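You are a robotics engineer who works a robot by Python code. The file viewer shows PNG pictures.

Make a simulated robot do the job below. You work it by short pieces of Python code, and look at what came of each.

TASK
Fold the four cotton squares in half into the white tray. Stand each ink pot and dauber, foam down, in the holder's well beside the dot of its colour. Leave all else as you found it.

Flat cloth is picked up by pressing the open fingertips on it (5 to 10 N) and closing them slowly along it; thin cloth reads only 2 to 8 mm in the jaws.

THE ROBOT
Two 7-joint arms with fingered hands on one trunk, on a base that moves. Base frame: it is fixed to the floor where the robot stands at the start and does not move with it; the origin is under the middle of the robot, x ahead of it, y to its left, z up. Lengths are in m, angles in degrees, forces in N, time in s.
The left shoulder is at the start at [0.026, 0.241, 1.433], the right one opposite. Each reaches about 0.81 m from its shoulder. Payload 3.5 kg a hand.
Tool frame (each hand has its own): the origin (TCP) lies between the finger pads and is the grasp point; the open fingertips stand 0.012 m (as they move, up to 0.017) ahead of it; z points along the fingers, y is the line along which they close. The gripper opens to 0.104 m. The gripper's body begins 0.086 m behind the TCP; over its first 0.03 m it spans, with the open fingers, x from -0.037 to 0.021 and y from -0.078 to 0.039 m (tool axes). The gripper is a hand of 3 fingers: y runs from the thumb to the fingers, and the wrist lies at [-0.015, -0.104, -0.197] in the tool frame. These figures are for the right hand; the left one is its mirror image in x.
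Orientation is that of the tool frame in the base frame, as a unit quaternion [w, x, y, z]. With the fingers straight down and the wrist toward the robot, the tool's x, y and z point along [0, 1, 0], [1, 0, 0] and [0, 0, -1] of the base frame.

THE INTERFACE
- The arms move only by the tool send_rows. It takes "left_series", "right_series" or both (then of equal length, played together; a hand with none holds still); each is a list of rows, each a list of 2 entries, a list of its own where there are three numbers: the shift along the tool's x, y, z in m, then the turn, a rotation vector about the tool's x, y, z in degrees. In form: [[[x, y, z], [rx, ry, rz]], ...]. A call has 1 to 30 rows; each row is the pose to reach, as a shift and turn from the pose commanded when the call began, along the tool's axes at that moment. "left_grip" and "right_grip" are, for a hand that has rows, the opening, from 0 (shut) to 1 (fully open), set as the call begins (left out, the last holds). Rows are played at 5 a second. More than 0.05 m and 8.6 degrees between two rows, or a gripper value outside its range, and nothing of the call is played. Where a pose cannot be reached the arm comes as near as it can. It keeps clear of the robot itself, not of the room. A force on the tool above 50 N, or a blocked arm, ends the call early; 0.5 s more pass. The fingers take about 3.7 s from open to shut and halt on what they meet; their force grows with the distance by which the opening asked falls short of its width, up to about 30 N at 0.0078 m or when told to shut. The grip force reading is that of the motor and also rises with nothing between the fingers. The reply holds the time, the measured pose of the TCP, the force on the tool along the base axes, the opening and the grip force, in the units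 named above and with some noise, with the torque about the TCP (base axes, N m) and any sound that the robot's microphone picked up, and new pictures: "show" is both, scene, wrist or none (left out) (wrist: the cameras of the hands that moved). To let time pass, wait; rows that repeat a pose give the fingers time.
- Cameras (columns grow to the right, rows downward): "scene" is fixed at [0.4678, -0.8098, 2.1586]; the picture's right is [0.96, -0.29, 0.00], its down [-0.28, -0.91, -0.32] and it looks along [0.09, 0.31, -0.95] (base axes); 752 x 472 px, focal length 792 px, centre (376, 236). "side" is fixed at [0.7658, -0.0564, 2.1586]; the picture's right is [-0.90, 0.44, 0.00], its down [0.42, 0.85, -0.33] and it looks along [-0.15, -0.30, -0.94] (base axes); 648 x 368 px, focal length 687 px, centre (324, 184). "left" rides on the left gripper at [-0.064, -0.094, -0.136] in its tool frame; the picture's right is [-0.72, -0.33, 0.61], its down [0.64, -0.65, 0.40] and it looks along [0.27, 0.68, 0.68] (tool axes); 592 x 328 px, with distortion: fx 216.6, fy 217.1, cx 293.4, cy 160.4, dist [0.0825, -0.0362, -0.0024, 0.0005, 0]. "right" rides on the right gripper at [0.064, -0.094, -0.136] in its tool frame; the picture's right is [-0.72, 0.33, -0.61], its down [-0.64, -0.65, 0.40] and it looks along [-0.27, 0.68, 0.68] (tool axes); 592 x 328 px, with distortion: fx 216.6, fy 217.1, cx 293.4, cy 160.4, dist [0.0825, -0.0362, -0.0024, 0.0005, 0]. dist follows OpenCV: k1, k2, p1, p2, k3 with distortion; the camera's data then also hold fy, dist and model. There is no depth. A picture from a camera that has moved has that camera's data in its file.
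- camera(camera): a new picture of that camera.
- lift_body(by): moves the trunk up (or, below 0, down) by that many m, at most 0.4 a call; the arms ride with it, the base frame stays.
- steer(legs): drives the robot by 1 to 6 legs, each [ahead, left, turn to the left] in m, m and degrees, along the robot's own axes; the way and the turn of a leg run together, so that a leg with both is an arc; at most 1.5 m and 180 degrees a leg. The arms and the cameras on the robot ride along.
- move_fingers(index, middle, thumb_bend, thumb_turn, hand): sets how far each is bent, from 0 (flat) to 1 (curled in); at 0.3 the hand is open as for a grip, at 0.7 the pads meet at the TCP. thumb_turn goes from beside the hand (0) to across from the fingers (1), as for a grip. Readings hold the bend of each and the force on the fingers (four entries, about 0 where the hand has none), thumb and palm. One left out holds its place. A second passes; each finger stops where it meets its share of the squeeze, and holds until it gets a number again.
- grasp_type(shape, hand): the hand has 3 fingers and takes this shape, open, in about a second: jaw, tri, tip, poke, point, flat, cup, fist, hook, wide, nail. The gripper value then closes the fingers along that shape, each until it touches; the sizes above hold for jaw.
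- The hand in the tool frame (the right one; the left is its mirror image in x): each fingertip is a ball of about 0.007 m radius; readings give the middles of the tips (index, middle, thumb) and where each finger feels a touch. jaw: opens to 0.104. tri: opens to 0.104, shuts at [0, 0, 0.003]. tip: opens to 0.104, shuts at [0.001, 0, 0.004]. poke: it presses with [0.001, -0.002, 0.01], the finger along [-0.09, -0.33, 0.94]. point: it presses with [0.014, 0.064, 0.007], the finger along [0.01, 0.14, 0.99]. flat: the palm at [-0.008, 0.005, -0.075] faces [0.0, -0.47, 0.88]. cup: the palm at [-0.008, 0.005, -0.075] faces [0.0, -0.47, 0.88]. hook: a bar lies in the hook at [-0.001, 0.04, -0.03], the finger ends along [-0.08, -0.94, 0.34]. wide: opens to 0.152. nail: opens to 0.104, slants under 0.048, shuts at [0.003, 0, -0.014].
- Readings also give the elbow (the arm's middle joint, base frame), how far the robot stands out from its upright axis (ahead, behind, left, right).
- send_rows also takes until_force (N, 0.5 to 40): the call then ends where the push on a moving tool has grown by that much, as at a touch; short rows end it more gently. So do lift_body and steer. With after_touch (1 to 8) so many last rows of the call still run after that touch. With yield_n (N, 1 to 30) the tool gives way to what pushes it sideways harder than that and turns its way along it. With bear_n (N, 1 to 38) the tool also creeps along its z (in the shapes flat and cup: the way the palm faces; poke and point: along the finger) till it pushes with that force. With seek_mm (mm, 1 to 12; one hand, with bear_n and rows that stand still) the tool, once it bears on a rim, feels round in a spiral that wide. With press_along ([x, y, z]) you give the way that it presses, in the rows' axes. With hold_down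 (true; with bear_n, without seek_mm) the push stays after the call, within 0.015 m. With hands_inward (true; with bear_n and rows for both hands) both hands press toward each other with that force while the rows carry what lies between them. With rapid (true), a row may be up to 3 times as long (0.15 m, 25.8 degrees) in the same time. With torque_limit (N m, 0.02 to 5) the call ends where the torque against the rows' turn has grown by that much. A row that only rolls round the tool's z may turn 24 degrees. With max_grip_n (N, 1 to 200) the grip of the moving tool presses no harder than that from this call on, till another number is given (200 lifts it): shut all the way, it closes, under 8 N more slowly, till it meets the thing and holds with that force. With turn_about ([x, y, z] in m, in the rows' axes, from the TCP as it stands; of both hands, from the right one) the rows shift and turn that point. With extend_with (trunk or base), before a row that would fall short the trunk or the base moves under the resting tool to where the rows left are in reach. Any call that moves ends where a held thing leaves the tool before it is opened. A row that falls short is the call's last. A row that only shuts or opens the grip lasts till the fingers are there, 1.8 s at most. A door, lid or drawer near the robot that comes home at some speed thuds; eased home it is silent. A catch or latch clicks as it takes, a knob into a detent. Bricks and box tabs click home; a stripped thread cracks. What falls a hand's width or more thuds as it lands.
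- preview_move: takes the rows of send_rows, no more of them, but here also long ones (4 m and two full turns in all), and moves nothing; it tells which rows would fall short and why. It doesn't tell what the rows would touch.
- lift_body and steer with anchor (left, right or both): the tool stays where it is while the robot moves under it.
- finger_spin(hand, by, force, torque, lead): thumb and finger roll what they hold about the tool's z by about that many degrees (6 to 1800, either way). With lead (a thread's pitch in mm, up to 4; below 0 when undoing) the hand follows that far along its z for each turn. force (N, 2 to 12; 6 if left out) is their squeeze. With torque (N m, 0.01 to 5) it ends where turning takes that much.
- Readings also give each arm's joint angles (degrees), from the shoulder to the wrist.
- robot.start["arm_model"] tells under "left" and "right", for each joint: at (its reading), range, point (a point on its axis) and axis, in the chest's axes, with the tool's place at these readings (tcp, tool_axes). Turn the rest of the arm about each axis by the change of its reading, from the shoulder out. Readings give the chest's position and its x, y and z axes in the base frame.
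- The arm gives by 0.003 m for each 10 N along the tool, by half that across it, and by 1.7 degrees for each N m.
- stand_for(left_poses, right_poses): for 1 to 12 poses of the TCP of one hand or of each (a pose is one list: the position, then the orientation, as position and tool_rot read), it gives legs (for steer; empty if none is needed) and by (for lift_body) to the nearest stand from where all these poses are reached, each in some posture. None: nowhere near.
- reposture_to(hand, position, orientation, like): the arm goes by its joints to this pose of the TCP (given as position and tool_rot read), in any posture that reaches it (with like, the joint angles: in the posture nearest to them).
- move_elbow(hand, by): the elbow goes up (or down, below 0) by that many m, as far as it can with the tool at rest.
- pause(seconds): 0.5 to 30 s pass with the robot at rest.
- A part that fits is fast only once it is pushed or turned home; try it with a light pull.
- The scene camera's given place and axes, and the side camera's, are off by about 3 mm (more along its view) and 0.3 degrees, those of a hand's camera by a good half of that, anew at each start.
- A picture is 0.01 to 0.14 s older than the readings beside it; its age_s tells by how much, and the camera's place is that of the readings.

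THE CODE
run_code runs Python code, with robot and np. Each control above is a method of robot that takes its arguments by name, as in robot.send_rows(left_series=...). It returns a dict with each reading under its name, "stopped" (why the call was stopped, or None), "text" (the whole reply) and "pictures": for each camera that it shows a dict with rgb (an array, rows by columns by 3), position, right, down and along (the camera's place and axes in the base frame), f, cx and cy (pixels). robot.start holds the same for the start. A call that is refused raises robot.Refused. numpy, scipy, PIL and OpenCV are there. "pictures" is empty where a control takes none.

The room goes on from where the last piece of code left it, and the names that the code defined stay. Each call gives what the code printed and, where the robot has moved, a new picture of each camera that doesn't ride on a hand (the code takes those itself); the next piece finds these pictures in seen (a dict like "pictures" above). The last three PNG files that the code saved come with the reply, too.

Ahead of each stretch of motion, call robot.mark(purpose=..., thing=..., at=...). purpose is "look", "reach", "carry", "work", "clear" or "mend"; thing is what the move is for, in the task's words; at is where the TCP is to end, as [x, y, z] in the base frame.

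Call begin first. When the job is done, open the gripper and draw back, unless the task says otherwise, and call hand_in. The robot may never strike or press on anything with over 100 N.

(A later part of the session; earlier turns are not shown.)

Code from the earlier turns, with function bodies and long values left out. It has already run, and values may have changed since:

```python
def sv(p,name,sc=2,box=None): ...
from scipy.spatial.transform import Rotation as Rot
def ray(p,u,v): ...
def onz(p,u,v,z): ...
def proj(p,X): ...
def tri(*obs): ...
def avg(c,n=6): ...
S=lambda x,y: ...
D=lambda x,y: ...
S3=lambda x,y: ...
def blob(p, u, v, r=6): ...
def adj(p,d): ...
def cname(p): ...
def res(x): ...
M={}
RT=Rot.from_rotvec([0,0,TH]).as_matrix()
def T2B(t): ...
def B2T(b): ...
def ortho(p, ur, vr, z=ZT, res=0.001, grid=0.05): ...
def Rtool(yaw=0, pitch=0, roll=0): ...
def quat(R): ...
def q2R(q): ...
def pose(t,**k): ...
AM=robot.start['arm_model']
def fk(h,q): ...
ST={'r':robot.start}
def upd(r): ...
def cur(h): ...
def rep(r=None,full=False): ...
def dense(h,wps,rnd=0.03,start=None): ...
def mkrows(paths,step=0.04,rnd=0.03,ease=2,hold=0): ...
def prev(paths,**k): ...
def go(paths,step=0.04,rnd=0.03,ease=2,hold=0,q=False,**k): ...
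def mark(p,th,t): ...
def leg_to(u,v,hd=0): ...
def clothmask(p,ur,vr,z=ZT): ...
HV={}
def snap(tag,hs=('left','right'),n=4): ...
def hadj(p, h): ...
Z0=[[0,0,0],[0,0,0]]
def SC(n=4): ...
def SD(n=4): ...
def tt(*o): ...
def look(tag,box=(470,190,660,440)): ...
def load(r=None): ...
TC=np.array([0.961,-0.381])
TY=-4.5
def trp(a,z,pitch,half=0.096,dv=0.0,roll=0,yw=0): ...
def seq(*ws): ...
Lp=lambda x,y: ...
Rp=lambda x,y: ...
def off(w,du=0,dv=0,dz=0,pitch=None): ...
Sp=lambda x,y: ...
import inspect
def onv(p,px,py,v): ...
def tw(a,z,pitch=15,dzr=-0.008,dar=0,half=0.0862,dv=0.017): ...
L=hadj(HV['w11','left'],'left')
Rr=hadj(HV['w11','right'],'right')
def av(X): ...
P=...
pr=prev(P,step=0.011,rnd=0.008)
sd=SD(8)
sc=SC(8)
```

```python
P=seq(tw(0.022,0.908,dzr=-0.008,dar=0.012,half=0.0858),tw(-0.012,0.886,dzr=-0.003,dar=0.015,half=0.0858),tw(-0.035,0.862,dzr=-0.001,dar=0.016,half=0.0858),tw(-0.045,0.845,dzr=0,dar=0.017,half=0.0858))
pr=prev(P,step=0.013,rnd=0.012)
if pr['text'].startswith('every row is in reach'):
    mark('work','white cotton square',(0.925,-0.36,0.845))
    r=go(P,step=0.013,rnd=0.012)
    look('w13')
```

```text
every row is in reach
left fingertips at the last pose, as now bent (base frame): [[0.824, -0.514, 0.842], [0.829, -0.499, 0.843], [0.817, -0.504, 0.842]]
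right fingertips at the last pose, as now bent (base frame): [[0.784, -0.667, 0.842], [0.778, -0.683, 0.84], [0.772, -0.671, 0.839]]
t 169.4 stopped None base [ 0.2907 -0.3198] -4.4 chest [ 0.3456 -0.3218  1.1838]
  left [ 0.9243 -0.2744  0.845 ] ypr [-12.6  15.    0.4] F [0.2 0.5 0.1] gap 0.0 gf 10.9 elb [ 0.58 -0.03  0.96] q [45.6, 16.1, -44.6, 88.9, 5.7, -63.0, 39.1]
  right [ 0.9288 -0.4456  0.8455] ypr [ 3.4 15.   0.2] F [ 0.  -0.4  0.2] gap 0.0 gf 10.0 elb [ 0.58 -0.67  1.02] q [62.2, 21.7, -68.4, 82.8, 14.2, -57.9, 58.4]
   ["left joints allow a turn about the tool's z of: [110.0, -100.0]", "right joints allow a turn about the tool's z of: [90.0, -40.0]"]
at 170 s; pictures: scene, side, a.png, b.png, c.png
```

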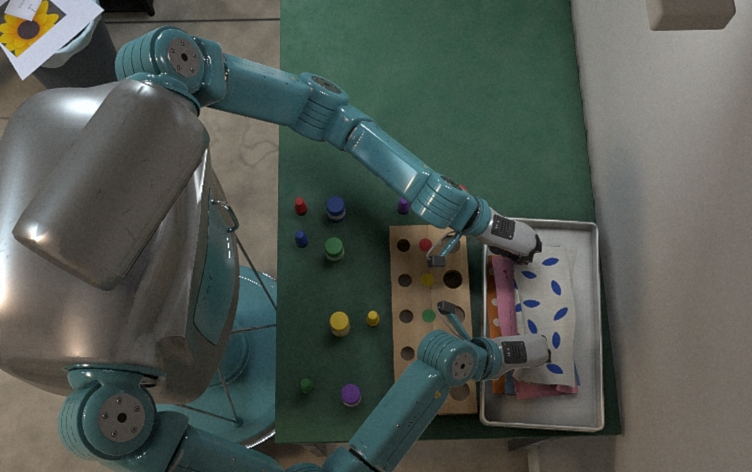

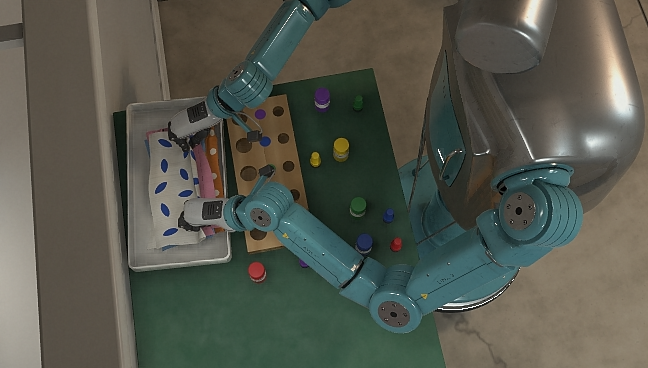

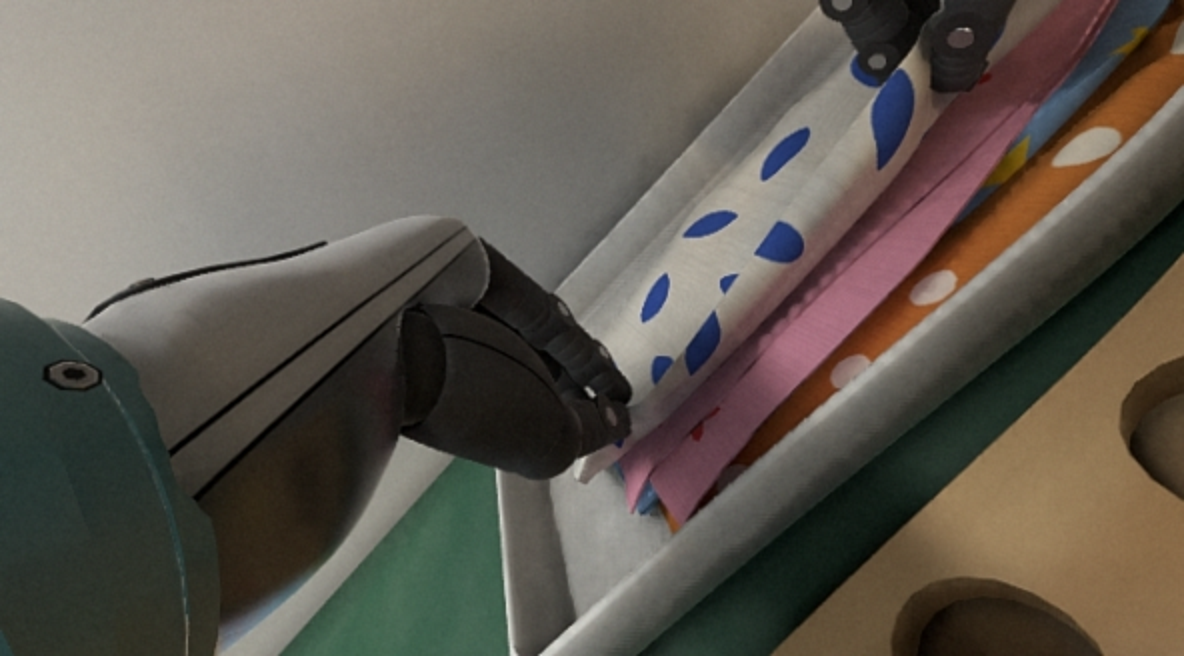

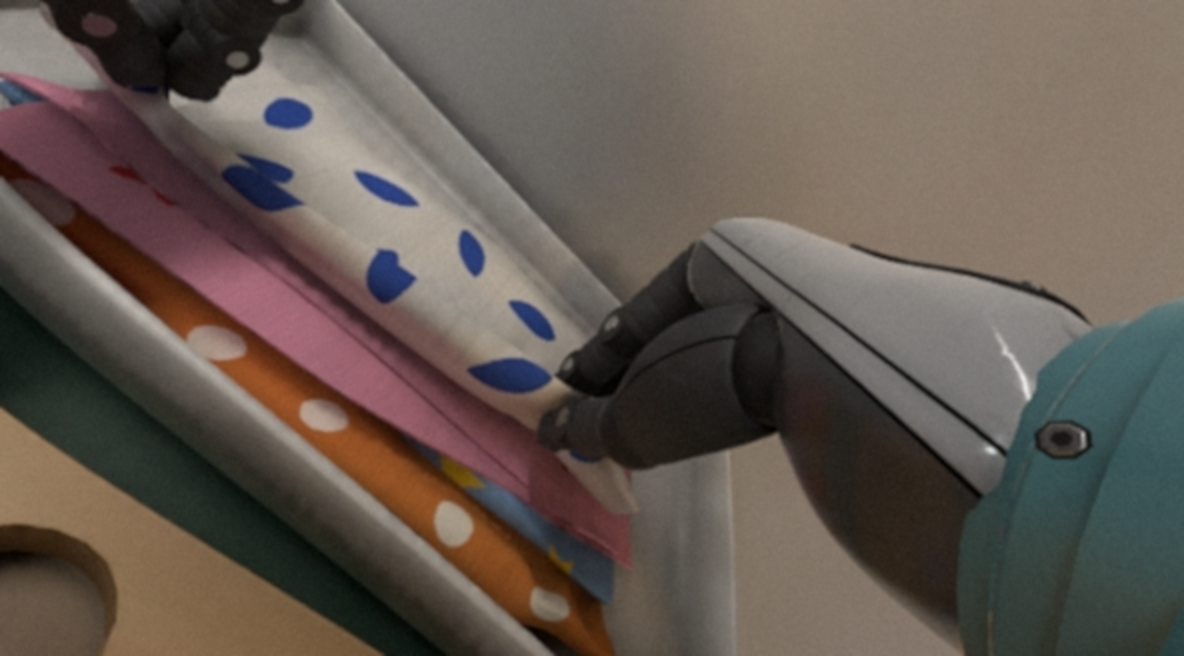

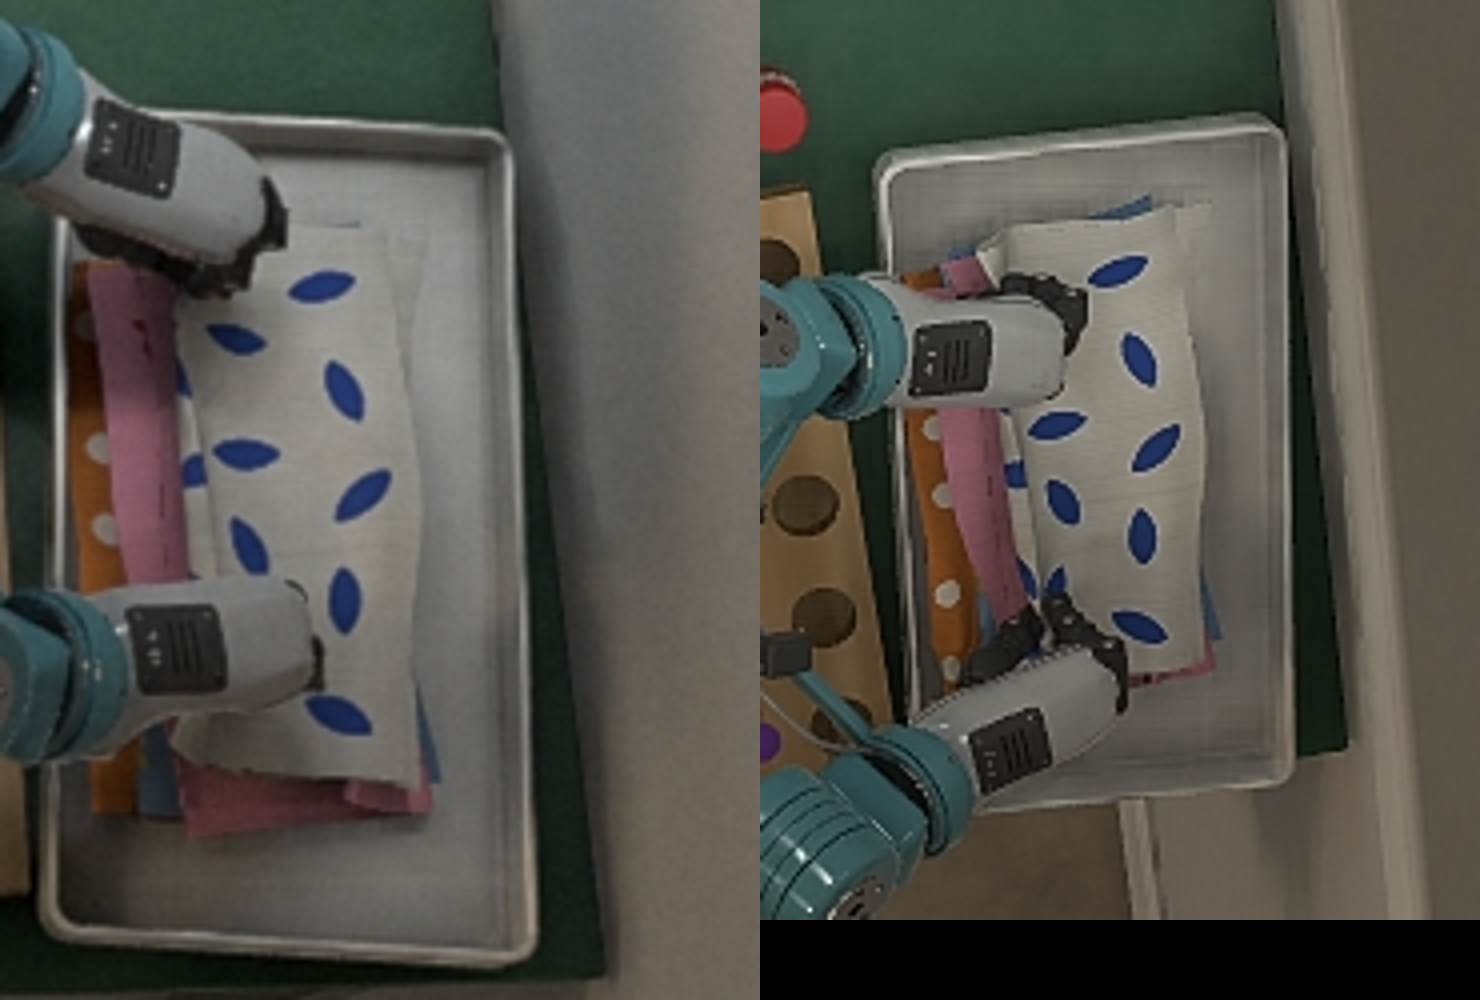

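```python
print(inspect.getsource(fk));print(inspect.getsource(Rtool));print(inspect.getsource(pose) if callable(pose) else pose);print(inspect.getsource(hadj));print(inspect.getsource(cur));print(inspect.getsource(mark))
am=robot.start['arm_model']
for h in am: print(h,am[h])
print(ST['r']['text'])
print({k:np.round(B2T(v if len(v)==3 else list(v)+[0]),4) for k,v in M.items()})
```

```text
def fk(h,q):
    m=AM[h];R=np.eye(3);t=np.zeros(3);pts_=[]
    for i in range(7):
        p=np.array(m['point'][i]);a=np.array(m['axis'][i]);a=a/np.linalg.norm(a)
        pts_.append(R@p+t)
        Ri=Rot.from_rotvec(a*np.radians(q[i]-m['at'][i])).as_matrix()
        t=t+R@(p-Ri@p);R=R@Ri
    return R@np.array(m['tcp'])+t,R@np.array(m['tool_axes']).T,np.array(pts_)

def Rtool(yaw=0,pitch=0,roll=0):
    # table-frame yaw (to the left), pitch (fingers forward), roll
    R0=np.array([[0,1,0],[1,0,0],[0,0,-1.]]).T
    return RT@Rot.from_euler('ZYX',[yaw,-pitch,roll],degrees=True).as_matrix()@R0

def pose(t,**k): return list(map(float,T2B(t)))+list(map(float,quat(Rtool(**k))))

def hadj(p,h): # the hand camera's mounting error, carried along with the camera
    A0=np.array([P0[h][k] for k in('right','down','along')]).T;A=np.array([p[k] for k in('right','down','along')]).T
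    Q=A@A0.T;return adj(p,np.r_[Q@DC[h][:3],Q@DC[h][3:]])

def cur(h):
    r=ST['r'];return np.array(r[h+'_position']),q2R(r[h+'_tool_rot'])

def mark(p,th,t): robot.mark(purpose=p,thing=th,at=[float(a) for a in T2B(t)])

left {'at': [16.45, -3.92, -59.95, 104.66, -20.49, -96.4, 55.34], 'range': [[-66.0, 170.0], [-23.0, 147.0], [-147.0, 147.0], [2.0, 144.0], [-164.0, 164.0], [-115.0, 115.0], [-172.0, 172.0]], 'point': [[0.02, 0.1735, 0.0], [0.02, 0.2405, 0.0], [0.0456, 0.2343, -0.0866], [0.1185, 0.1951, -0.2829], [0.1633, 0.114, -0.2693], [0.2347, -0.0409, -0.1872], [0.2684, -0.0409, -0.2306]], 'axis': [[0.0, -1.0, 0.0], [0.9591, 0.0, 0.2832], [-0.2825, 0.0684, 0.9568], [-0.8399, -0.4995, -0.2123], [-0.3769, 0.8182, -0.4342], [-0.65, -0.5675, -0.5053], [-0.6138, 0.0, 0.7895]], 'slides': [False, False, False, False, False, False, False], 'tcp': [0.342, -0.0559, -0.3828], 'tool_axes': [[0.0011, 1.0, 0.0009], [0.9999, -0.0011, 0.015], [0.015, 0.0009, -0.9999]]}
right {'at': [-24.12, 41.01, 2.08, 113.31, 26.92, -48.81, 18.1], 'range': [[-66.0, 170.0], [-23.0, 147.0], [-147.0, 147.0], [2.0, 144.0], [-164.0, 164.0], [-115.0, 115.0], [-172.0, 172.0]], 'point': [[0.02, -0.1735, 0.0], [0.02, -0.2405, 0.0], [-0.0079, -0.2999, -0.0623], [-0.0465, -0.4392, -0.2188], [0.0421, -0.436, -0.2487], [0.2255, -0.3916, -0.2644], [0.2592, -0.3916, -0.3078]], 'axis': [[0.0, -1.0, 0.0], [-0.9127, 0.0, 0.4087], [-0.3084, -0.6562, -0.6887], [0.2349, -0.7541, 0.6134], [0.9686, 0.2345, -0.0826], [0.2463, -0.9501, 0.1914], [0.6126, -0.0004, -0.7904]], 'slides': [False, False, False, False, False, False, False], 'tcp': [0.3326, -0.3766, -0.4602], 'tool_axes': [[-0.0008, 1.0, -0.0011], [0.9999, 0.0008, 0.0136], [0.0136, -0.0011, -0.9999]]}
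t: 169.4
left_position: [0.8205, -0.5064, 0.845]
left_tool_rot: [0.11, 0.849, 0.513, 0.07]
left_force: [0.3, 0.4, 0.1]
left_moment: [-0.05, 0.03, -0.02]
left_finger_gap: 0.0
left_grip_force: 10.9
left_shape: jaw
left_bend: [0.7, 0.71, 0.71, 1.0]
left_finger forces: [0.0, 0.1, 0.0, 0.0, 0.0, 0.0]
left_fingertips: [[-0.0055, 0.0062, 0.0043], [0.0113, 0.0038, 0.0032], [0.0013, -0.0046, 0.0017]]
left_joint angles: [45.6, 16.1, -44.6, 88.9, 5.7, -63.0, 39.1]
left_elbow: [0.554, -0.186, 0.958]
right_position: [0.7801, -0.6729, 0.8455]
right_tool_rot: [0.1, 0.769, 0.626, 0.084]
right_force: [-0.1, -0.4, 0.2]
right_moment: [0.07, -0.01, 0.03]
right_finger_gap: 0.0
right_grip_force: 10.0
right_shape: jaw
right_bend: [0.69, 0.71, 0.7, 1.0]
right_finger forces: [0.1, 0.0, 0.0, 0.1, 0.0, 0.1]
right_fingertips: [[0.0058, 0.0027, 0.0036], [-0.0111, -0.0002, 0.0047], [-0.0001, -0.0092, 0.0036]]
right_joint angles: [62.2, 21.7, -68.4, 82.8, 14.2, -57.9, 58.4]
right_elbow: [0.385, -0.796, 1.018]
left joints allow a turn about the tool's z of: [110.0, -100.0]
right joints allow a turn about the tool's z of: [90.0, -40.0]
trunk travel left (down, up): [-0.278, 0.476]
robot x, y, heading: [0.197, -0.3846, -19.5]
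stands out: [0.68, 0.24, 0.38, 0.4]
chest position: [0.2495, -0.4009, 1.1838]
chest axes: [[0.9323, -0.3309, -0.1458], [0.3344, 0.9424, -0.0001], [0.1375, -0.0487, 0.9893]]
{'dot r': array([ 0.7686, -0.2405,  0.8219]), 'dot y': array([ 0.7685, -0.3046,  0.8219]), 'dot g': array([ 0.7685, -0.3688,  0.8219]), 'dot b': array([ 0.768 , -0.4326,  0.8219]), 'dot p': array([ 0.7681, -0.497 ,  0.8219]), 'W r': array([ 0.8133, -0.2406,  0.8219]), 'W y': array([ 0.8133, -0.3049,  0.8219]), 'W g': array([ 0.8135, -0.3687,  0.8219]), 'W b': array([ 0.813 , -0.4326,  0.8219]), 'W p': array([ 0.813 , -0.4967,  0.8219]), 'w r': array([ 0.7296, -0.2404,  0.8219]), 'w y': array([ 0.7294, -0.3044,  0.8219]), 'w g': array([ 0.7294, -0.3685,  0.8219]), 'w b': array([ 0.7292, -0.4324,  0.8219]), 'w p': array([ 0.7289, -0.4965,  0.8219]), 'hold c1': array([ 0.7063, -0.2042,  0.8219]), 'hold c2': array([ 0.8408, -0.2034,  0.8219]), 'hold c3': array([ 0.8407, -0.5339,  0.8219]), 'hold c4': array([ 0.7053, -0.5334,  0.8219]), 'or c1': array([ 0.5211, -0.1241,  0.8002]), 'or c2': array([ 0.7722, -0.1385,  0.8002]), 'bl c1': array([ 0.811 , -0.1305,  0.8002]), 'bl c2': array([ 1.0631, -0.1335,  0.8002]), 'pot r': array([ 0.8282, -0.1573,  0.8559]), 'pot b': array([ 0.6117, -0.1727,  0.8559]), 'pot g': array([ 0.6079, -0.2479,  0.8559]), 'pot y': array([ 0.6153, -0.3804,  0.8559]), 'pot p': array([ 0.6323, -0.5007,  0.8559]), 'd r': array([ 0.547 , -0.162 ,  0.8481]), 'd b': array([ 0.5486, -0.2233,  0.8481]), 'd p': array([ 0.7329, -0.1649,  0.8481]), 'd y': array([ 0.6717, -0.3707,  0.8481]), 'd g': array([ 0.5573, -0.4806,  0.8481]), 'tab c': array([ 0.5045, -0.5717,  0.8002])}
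at 170 s; pictures: none, as the robot has not moved
```

```python
from scipy.optimize import least_squares
def chest_at(u,v,hd=0,z=1.1838,ahead=0.055,bow=8.4):
    Rz=RT@Rot.from_euler('z',hd,degrees=True).as_matrix()
    return T2B([u,v,0])+Rz@[ahead,0,z],Rz@Rot.from_euler('y',bow,degrees=True).as_matrix()
def ik(h,p,R,ch,q0,wreg=2e-4):
    cp,cR=ch;pc=cR.T@(T2B(p)-cp);Rc=cR.T@R;rg=np.array(AM[h]['range'])
    def f(q):
        t,Rr_,_=fk(h,q);return np.r_[t-pc,0.2*Rot.from_matrix(Rc.T@Rr_).as_rotvec(),wreg*np.radians(q-q0)]
    s=least_squares(f,np.clip(q0,rg[:,0]+1,rg[:,1]-1),bounds=(rg[:,0],rg[:,1]))
    pts=np.array([B2T(cp+cR@x) for x in fk(h,s.x)[2]])
    return s.x,np.linalg.norm(s.fun[:6]),pts
MT={k:B2T(v) for k,v in M.items()}
jobs={'left':[('pot r','W r'),('d r','w r'),('pot b','W b'),('d b','w b'),('pot g','W g'),('d p','w p')],'right':[('pot p','W p'),('pot y','W y'),('d y','w y'),('d g','w g')]}
for st in[(0.17,-0.32),(0.21,-0.32)]:
    ch=chest_at(*st);print(st)
    for h in jobs:
        q0=np.array(ST['r'][h+'_joint angles']);sh=B2T(ch[0]+ch[1]@[0.02,0.2405*(1 if h=='left' else -1),0])
        for j in jobs[h]:
            for k in j:
                p=np.r_[MT[k][:2],0.848];yaw=np.degrees(np.arctan2(p[1]-sh[1],p[0]-sh[0]))
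                q,e,pts=ik(h,p,Rtool(yaw),ch,q0);q2,e2,pts2=ik(h,p+[0,0,0.07],Rtool(yaw),ch,q)
                print(' ',h,k,'yaw %.0f'%yaw,'e %.4f %.4f'%(e,e2),np.round(q),'up j6 %.0f j4 %.0f'%(q2[5],q2[3]),'elb',np.round(pts[3],2))
```

```text
(0.17, -0.32)
  left pot r yaw -8 e 0.0000 0.0000 [ 56.  17. -39.  72.  26. -69.  23.] up j6 -79 j4 77 elb [ 0.48 -0.01  1.  ]
  left W r yaw -16 e 0.0000 0.0000 [ 57.  10. -43.  71.  25. -69.  22.] up j6 -79 j4 77 elb [ 0.49 -0.05  1.  ]
  left d r yaw -15 e 0.0000 0.0119 [ 23.  44. -44. 141.  17. -86.  46.] up j6 -68 j4 144 elb [0.32 0.12 0.96]
  left w r yaw -18 e 0.0000 0.0000 [ 48.  19. -45.  97.  23. -78.  29.] up j6 -89 j4 101 elb [ 0.45 -0.    0.97]
  left pot b yaw -14 e 0.0000 0.0000 [ 31.  37. -43. 128.  21. -85.  41.] up j6 -98 j4 134 elb [0.36 0.09 0.96]
  left W b yaw -32 e 0.0000 0.0000 [ 74. -23. -43.  21.  28. -49.   6.] up j6 -63 j4 37 elb [ 0.5  -0.21  1.09]
  left d b yaw -25 e 0.0000 0.0000 [ 30.  35. -51. 137.  18. -88.  40.] up j6 -102 j4 143 elb [0.36 0.07 0.95]
  left w b yaw -36 e 0.0000 0.0000 [ 57.  -8. -52.  68.  22. -69.  18.] up j6 -79 j4 73 elb [ 0.48 -0.15  1.  ]
  left pot g yaw -25 e 0.0000 0.0000 [ 37.  27. -50. 123.  20. -86.  36.] up j6 -98 j4 129 elb [0.39 0.04 0.94]
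  left W g yaw -27 e 0.0000 0.0000 [ 64.  -8. -45.  50.  24. -61.  14.] up j6 -72 j4 57 elb [ 0.5  -0.14  1.03]
  left d p yaw -10 e 0.0000 0.0000 [ 44.  27. -40. 101.  24. -79.  32.] up j6 -89 j4 106 elb [0.43 0.04 0.97]
  left w p yaw -41 e 0.0000 0.0000 [ 62. -21. -51.  49.  22. -62.  12.] up j6 -72 j4 56 elb [ 0.48 -0.21  1.03]
  right pot p yaw 9 e 0.0000 0.0000 [ 55.  52. -69. 125.  28. -74.  63.] up j6 -83 j4 131 elb [ 0.4  -0.78  1.05]
  right W p yaw 6 e 0.0000 0.0000 [ 67.  30. -64.  78.  39. -63.  40.] up j6 -71 j4 83 elb [ 0.48 -0.69  1.05]
  right pot y yaw 26 e 0.0000 0.0000 [ 59.  34. -75. 121.  28. -76.  55.] up j6 -85 j4 126 elb [ 0.45 -0.71  1.02]
  right W y yaw 24 e 0.0000 0.0000 [ 71.   3. -66.  57.  39. -58.  28.] up j6 -67 j4 64 elb [ 0.52 -0.55  1.05]
  right d y yaw 24 e 0.0000 0.0000 [ 62.  29. -73. 108.  32. -73.  51.] up j6 -81 j4 113 elb [ 0.47 -0.68  1.02]
  right w y yaw 28 e 0.0000 0.0000 [ 67.  14. -72.  86.  35. -67.  41.] up j6 -75 j4 91 elb [ 0.5  -0.61  1.03]
  right d g yaw 14 e 0.0000 0.0052 [ 51.  55. -73. 139.  22. -79.  67.] up j6 -77 j4 144 elb [ 0.38 -0.79  1.04]
  right w g yaw 22 e 0.0000 0.0000 [ 65.  24. -71.  94.  35. -68.  45.] up j6 -77 j4 99 elb [ 0.49 -0.66  1.03]
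(0.21, -0.32)
  left pot r yaw -8 e 0.0000 0.0000 [ 51.  22. -40.  86.  25. -74.  28.] up j6 -84 j4 90 elb [0.49 0.02 0.98]
  left W r yaw -17 e 0.0000 0.0000 [ 52.  14. -44.  84.  24. -74.  26.] up j6 -84 j4 89 elb [ 0.51 -0.02  0.98]
  left d r yaw -17 e 0.0147 0.0395 [ 101.   47. -133.  144.   17.  -68.  102.] up j6 -60 j4 144 elb [0.51 0.13 1.17]
  left w r yaw -20 e 0.0000 0.0000 [ 44.  22. -47. 107.  23. -81.  32.] up j6 -92 j4 111 elb [0.47 0.01 0.96]
  left pot b yaw -16 e 0.0000 0.0000 [ 27.  40. -44. 136.  19. -86.  44.] up j6 -100 j4 142 elb [0.38 0.1  0.96]
  left W b yaw -34 e 0.0000 0.0000 [ 63. -14. -48.  51.  23. -62.  14.] up j6 -73 j4 58 elb [ 0.53 -0.17  1.03]
  left d b yaw -29 e 0.0000 0.0213 [ 26.  38. -54. 143.  15. -88.  41.] up j6 -66 j4 144 elb [0.38 0.09 0.95]
  left w b yaw -38 e 0.0000 0.0000 [ 53.  -5. -56.  80.  22. -74.  21.] up j6 -84 j4 85 elb [ 0.51 -0.13  0.98]
  left pot g yaw -28 e 0.0000 0.0000 [ 34.  30. -52. 131.  19. -87.  38.] up j6 -101 j4 137 elb [0.42 0.05 0.94]
  left W g yaw -29 e 0.0000 0.0000 [ 59.  -3. -49.  67.  23. -68.  19.] up j6 -78 j4 72 elb [ 0.53 -0.12  1.  ]
  left d p yaw -11 e 0.0000 0.0000 [ 40.  31. -41. 111.  24. -82.  36.] up j6 -93 j4 116 elb [0.44 0.06 0.96]
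  left w p yaw -43 e 0.0000 0.0000 [ 57. -16. -55.  64.  22. -68.  16.] up j6 -78 j4 70 elb [ 0.51 -0.19  1.  ]
  right pot p yaw 10 e 0.0000 0.0000 [ 52.  55. -70. 133.  25. -76.  66.] up j6 -85 j4 139 elb [ 0.43 -0.79  1.05]
  right W p yaw 7 e 0.0000 0.0000 [ 63.  35. -63.  91.  36. -67.  45.] up j6 -75 j4 95 elb [ 0.5  -0.71  1.04]
  right pot y yaw 29 e 0.0000 0.0000 [ 57.  37. -77. 129.  26. -79.  57.] up j6 -88 j4 134 elb [ 0.48 -0.72  1.02]
  right W y yaw 26 e 0.0000 0.0000 [ 69.   9. -70.  73.  37. -63.  35.] up j6 -71 j4 78 elb [ 0.55 -0.58  1.04]
  right d y yaw 26 e 0.0000 0.0000 [ 60.  32. -75. 117.  29. -75.  54.] up j6 -84 j4 122 elb [ 0.5  -0.7   1.02]
  right w y yaw 30 e 0.0000 0.0000 [ 65.  18. -74.  96.  34. -70.  45.] up j6 -78 j4 101 elb [ 0.54 -0.63  1.03]
  right d g yaw 16 e 0.0084 0.0331 [ 68.  57. -97. 144.  19. -76.  79.] up j6 -66 j4 144 elb [ 0.44 -0.8   1.08]
  right w g yaw 23 e 0.0000 0.0000 [ 63.  28. -72. 104.  33. -71.  49.] up j6 -80 j4 109 elb [ 0.52 -0.68  1.03]
at 170 s; pictures: none, as the robot has not moved
```

```python
def marg(st,jobs,dz=0,v=False):
    ch=chest_at(*st,z=1.1838+dz);worst=(1e9,None)
    for h in jobs:
        q0=np.array([50,20,-50,90,22,-70,30.]);sh=B2T(ch[0]+ch[1]@[0.02,0.2405*(1 if h=='left' else -1),0])
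        for j in jobs[h]:
            for k in j:
                p=np.r_[MT[k][:2],0.848];yaw=np.degrees(np.arctan2(p[1]-sh[1],p[0]-sh[0]))
                for up in(0,0.065):
                    q,e,pts=ik(h,p+[0,0,up],Rtool(yaw),ch,q0)
                    m=min(144-q[3],(q[3]-25)/2,q[1]+23,q[5]+115)-e*1000
                    if v: print(h,k,up,'yaw %.0f'%yaw,np.round(q),round(m,1))
                    if m<worst[0]: worst=(round(m,1),k,up)
    return worst
J2={'left':[('pot r','W r'),('d r','w r'),('d b','w b'),('pot g','W g'),('d p','w p')],'right':[('pot p','W p'),('pot b','W b'),('pot y','W y'),('d y','w y'),('d g','w g')]}
for nm,J in(('J1',jobs),('J2',J2)):
  for u in(0.13,0.15,0.17):
    for v in(-0.32,-0.36,-0.40):
        print(nm,u,v,marg((u,v),J))
```

```text
J1 0.13 -0.32 (np.float64(-31.1), 'W b', 0)
J1 0.13 -0.36 (np.float64(-16.5), 'W b', 0)
J1 0.13 -0.4 (np.float64(-24.8), 'W y', 0)
J1 0.15 -0.32 (np.float64(-17.8), 'W b', 0)
J1 0.15 -0.36 (np.float64(-2.1), 'd r', 0.065)
J1 0.15 -0.4 (np.float64(-11.6), 'W y', 0)
J1 0.17 -0.32 (np.float64(-10.8), 'd r', 0.065)
J1 0.17 -0.36 (np.float64(-16.7), 'd r', 0.065)
J1 0.17 -0.4 (np.float64(-18.9), 'd r', 0.065)
J2 0.13 -0.32 (np.float64(-8.9), 'W g', 0)
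J2 0.13 -0.36 (np.float64(-10.9), 'W y', 0)
J2 0.13 -0.4 (np.float64(-24.8), 'W y', 0)
J2 0.15 -0.32 (np.float64(0.6), 'w p', 0)
J2 0.15 -0.36 (np.float64(-2.1), 'd r', 0.065)
J2 0.15 -0.4 (np.float64(-11.6), 'W y', 0)
J2 0.17 -0.32 (np.float64(-10.8), 'd r', 0.065)
J2 0.17 -0.36 (np.float64(-16.7), 'd r', 0.065)
J2 0.17 -0.4 (np.float64(-18.9), 'd r', 0.065)
at 170 s; pictures: none, as the robot has not moved
```

```python
def marg2(st,items,v=True):
    ch=chest_at(*st)
    for h,k,yaw in items:
        q0=np.array([50,20,-50,90,22,-70,30.]);p=np.r_[MT[k][:2],0.848]
        o=[ik(h,p+[0,0,up],Rtool(yaw),ch,q0) for up in(0,0.055)]
        print(' ',h,k,yaw,np.round(o[0][0]),'up j4 %.0f j6 %.0f'%(o[1][0][3],o[1][0][5]),'e %.4f %.4f'%(o[0][1],o[1][1]))
marg2((0.205,-0.33,-4.4),[('left','pot r',-15),('left','W r',-15),('left','pot b',-35),('left','W b',-35),('left','d p',-25),('left','w p',-42),('right','pot p',10),('right','W p',10),('right','pot y',48),('right','W y',28),('right','pot g',40),('right','W g',25),('right','d y',28),('right','w y',28)])
marg2((0.125,-0.325,-4.4),[('left','d r',-15),('left','w r',-15),('left','d b',-30),('left','w b',-33),('right','d g',15),('right','w g',20)])
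P=seq(tw(-0.049,0.846,dzr=0,dar=0.017,half=0.0858),tw(-0.053,0.858,dzr=0,dar=0.017,half=0.087),tw(-0.065,0.935,pitch=8,dzr=0,dar=0.017,half=0.10))
rows=mkrows(P,step=0.018,rnd=0.008,ease=3)
for h in('left','right'):
    rows[h+'_series']=[Z0,Z0]+rows[h+'_series']
print(len(rows['left_series']),np.round([r_[0] for r_ in rows['left_series']],3).tolist())
mark('clear','white cotton square',(0.91,-0.36,0.935))
r=upd(robot.send_rows(**rows,left_grip=0.5,right_grip=0.5));rep(full=True)
look('w14')
```

```text
left pot r -15 [ 50.  33. -41.  89.  35. -69.  24.] up j4 93 j6 -77 e 0.0000 0.0000
  left W r -15 [ 52.  23. -45.  90.  26. -74.  32.] up j4 94 j6 -82 e 0.0000 0.0000
  left pot b -35 [ 31.  59. -47. 136.  36. -65.  34.] up j4 141 j6 -74 e 0.0000 0.0000
  left W b -35 [ 63.  -3. -53.  61.  29. -64.  18.] up j4 66 j6 -72 e 0.0000 0.0000
  left d p -25 [ 40.  44. -42. 112.  39. -70.  27.] up j4 116 j6 -78 e 0.0000 0.0000
  left w p -42 [ 58.  -7. -59.  72.  24. -70.  24.] up j4 77 j6 -77 e 0.0000 0.0000
  right pot p 10 [ 34.  37. -46. 128.  21. -86.  44.] up j4 133 j6 -96 e 0.0000 0.0000
  right W p 10 [ 55.  20. -46.  83.  29. -71.  27.] up j4 87 j6 -79 e 0.0000 0.0000
  right pot y 48 [ 45.  27. -59. 119.  37. -75.  18.] up j4 124 j6 -84 e 0.0000 0.0000
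  right W y 28 [ 63.  -5. -53.  61.  29. -64.  18.] up j4 66 j6 -72 e 0.0000 0.0000
  right pot g 40 [ 46.   2. -67. 106.  19. -84.  32.] up j4 110 j6 -92 e 0.0000 0.0000
  right W g 25 [ 60.   5. -52.  71.  30. -67.  18.] up j4 75 j6 -75 e 0.0000 0.0000
  right d y 28 [ 46.  18. -56. 110.  24. -81.  32.] up j4 114 j6 -90 e 0.0000 0.0000
  right w y 28 [ 53.   3. -58.  88.  23. -76.  29.] up j4 92 j6 -84 e 0.0000 0.0000
  left d r -15 [ 26.  49. -41. 136.  22. -82.  49.] up j4 141 j6 -91 e 0.0000 0.0000
  left w r -15 [ 52.  23. -46.  91.  26. -75.  33.] up j4 95 j6 -83 e 0.0000 0.0000
  left d b -30 [ 34.  42. -48. 132.  27. -79.  38.] up j4 137 j6 -89 e 0.0000 0.0000
  left w b -33 [ 62.  -4. -53.  61.  27. -65.  21.] up j4 67 j6 -73 e 0.0000 0.0000
  right d g 15 [ 36.  36. -48. 126.  23. -84.  40.] up j4 131 j6 -93 e 0.0000 0.0000
  right w g 20 [ 59.   5. -52.  74.  26. -69.  25.] up j4 78 j6 -77 e 0.0000 0.0000
11 [[0.0, 0.0, 0.0], [0.0, 0.0, 0.0], [-0.001, -0.003, -0.002], [-0.001, -0.004, -0.01], [0.001, -0.004, -0.022], [0.003, -0.002, -0.038], [0.005, -0.001, -0.053], [0.008, 0.0, -0.069], [0.009, 0.001, -0.081], [0.011, 0.002, -0.089], [0.011, 0.002, -0.093]]
t 173.1 stopped None base [ 0.2907 -0.3198] -4.4 chest [ 0.3454 -0.3218  1.1841]
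  left [ 0.9054 -0.2593  0.9353] ypr [-12.6   7.9  -0.1] F [ 0.5  0.4 -0.2] gap 0.0504 gf 0.0 elb [ 0.62 -0.03  0.99] q [54.6, 17.9, -40.5, 98.0, 19.0, -83.7, 34.9]
     [0.1, 0.0, 0.0, 0.0, 0.1, 0.0] [[-0.0066, 0.033, 0.0047], [0.0116, 0.0331, 0.0046], [0.0002, -0.0341, 0.0031]]
  right [ 0.9063 -0.4579  0.9347] ypr [ 3.2  8.3 -0.3] F [-0.1 -0.3  0.7] gap 0.0512 gf 0.0 elb [ 0.6  -0.69  1.06] q [71.2, 25.3, -64.4, 92.9, 30.1, -74.6, 52.3]
     [0.1, 0.0, 0.0, 0.1, 0.1, 0.1] [[0.0051, 0.0331, 0.0035], [-0.0106, 0.0333, 0.0038], [0.0008, -0.0338, 0.003]]
   ["left joints allow a turn about the tool's z of: [110.0, -100.0]", "right joints allow a turn about the tool's z of: [100.0, -100.0]"]
at 173 s; pictures: scene, side, a.png, b.png, c.png
```

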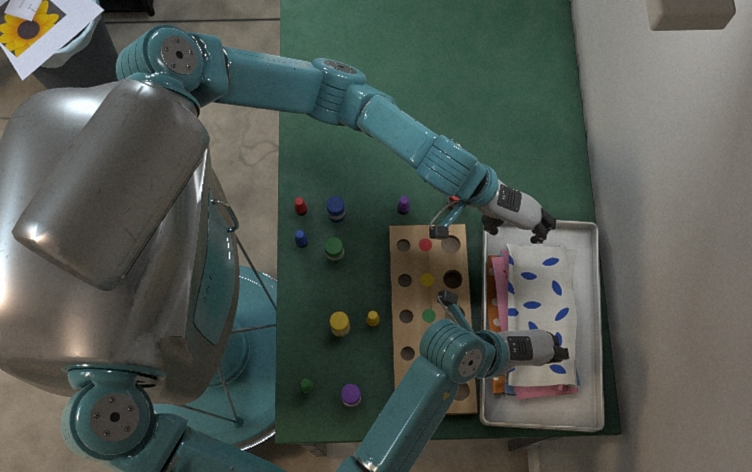

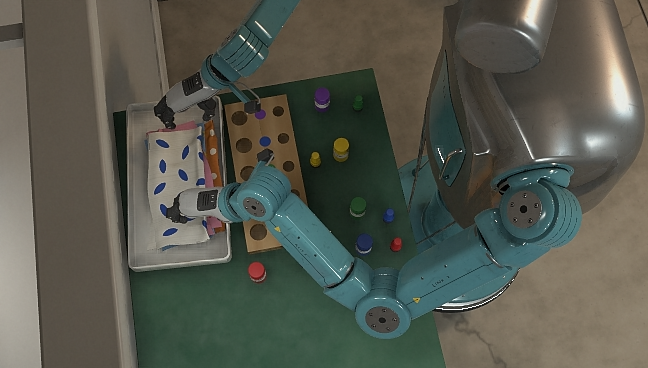

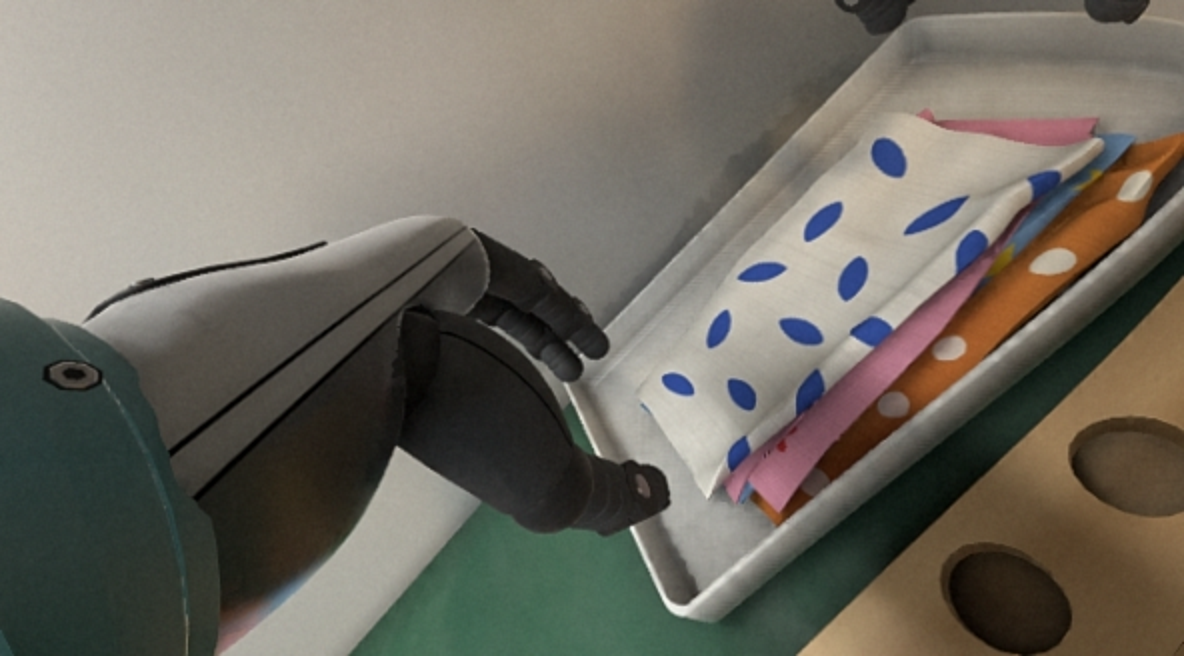

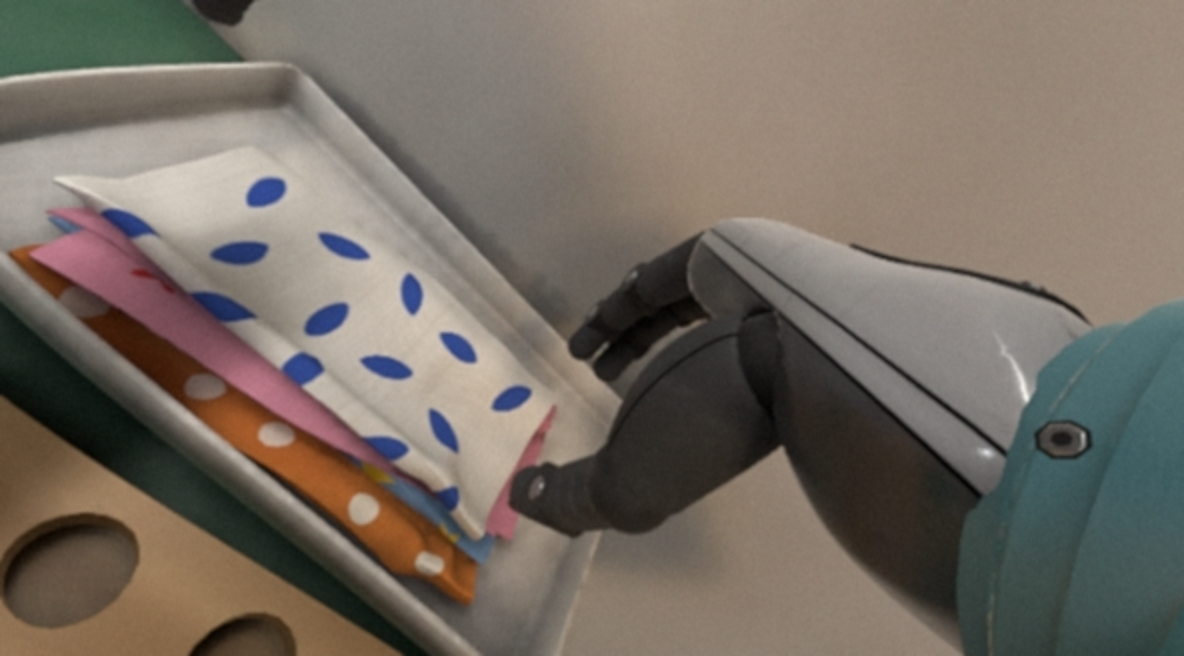

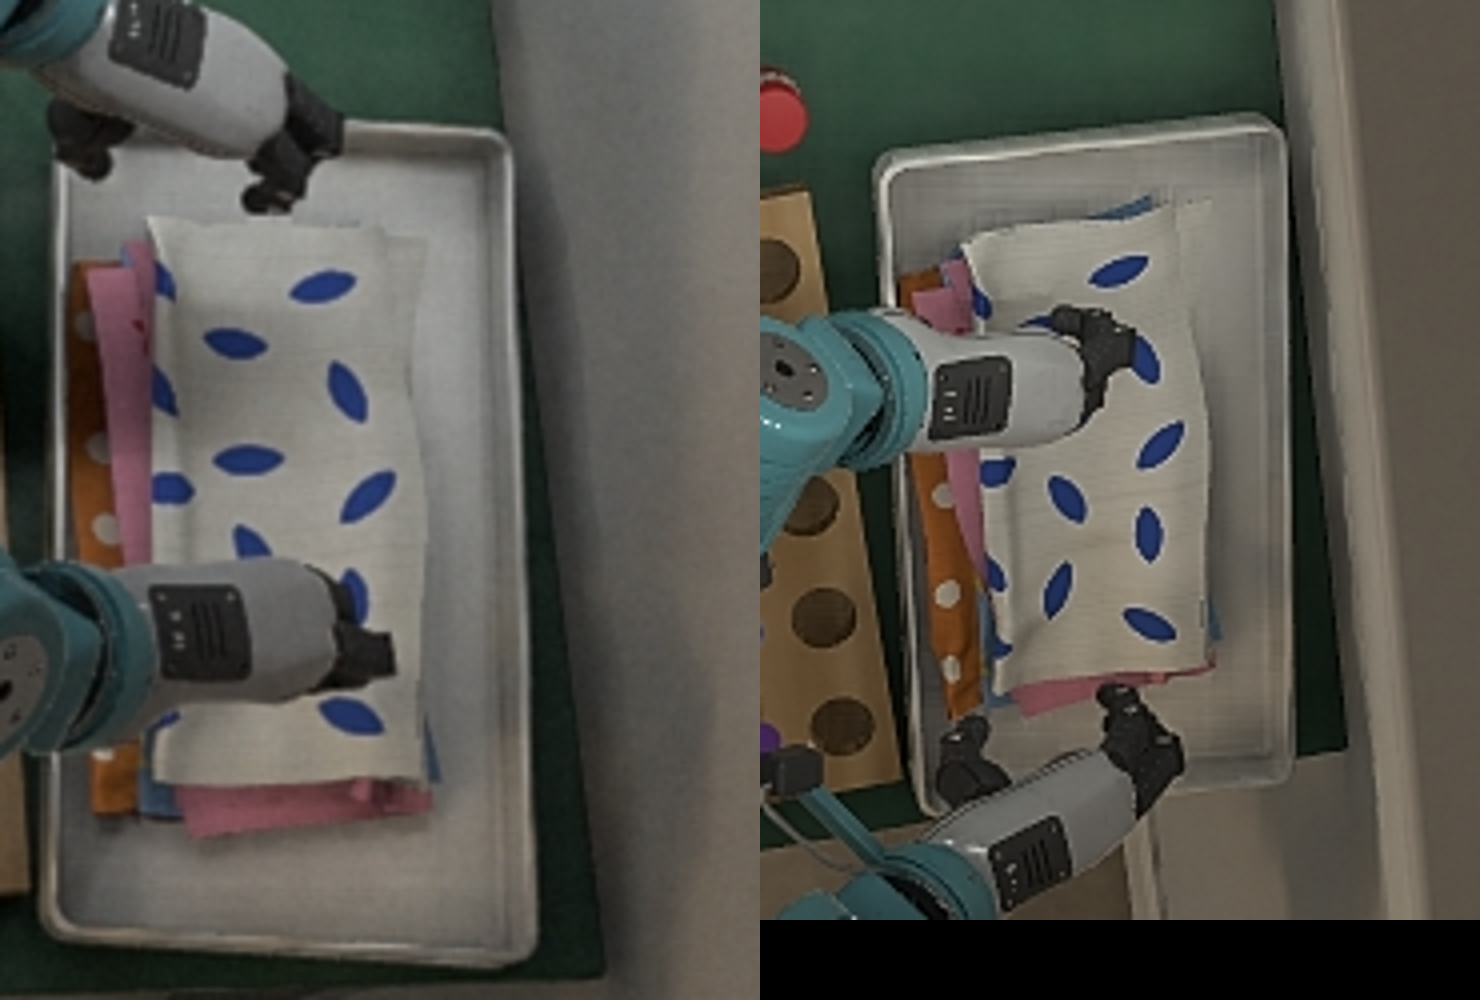

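```python
snap('w14',n=4)
L=hadj(HV['w14','left'],'left');Rr=hadj(HV['w14','right'],'right')
for n,a,b in [('L fold',(708,497),(55,180)),('R fold',(1102,140),(480,537)),('spot1',(740,394),(240,253)),('spot2',(801,331),(327,319)),('spot3',(853,278),(386,367)),('spot4',(936,216),(444,430)),('spot5',(678,384),(266,191)),('spot6',(888,157),(511,399))]:
    X=tt((L,a[0]/2,a[1]/2),(Rr,b[0]/2,b[1]/2));print(n,X,av(X[0]))
print(list(HV.keys()))
sc=SC(8);sd=SD(8)
sv(sc,'a.png',5,(280,175,490,425));sv(sd,'b.png',5,(220,75,420,295))
```

```text
L fold (array([ 0.9122, -0.2441,  0.824 ]), [0.0004, 0.0004]) [-0.0594  0.1326  0.824 ]
R fold (array([ 0.8981, -0.4944,  0.82  ]), [0.0001, 0.0001]) [-0.0539 -0.118   0.82  ]
spot1 (array([ 0.9507, -0.2988,  0.8092]), [0.0006, 0.0006]) [-0.0167  0.0812  0.8092]
spot2 (array([ 0.9513, -0.3524,  0.8085]), [0.0, 0.0]) [-0.0119  0.0277  0.8085]
spot3 (array([ 0.9497, -0.3947,  0.8099]), [0.0002, 0.0002]) [-0.0102 -0.0145  0.8099]
spot4 (array([ 0.9408, -0.4458,  0.8084]), [0.0004, 0.0004]) [-0.0151 -0.0662  0.8084]
spot5 (array([ 0.9886, -0.2759,  0.8153]), [0.0003, 0.0003]) [0.0193 0.1069 0.8153]
spot6 (array([ 0.9835, -0.4693,  0.8206]), [0.0004, 0.0004]) [ 0.0293 -0.0863  0.8206]
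[('s1', 'left'), ('s1', 'right'), ('s2', 'left'), ('s2', 'right'), ('s3', 'left'), ('s3', 'right'), ('s4', 'right'), ('s5', 'left'), ('s5', 'right'), ('s6', 'left'), ('s6', 'right'), ('s7', 'left'), ('s7', 'right'), ('s8', 'left'), ('s8', 'right'), ('s9', 'left'), ('s9', 'right'), ('s10', 'left'), ('s10', 'right'), ('s11', 'left'), ('s11', 'right'), ('s12', 'left'), ('s12', 'right'), ('s13', 'left'), ('s13', 'right'), ('s14', 'left'), ('s14', 'right'), ('s15', 'left'), ('s15', 'right'), ('s16', 'left'), ('s16', 'right'), ('s17', 'left'), ('s17', 'right'), ('s18', 'left'), ('s18', 'right'), ('s19', 'left'), ('s19', 'right'), ('s20', 'left'), ('s20', 'right'), ('s21', 'left'), ('s21', 'right'), ('s22', 'left'), ('s22', 'right'), ('s23', 'left'), ('s23', 'right'), ('s24', 'left'), ('s24', 'right'), ('s25', 'left'), ('s25', 'right'), ('s26', 'left'), ('s26', 'right'), ('s27', 'left'), ('s27', 'right'), ('s28', 'left'), ('s28', 'right'), ('s29', 'left'), ('s29', 'right'), ('s30', 'left'), ('s30', 'right'), ('s31', 'left'), ('s31', 'right'), ('s32', 'left'), ('s32', 'right'), ('s33', 'left'), ('s33', 'right'), ('s34', 'left'), ('s34', 'right'), ('s35', 'left'), ('s35', 'right'), ('s36', 'left'), ('s36', 'right'), ('s37', 'left'), ('s37', 'right'), ('s38', 'left'), ('s38', 'right'), ('s39', 'left'), ('s39', 'right'), ('s40', 'left'), ('s40', 'right'), ('w9', 'left'), ('w9', 'right'), ('w10', 'left'), ('w10', 'right'), ('w11', 'left'), ('w11', 'right'), ('w12', 'left'), ('w12', 'right'), ('w13', 'left'), ('w13', 'right'), ('w14', 'left'), ('w14', 'right')]
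at 173 s; pictures: a.png, b.png
```

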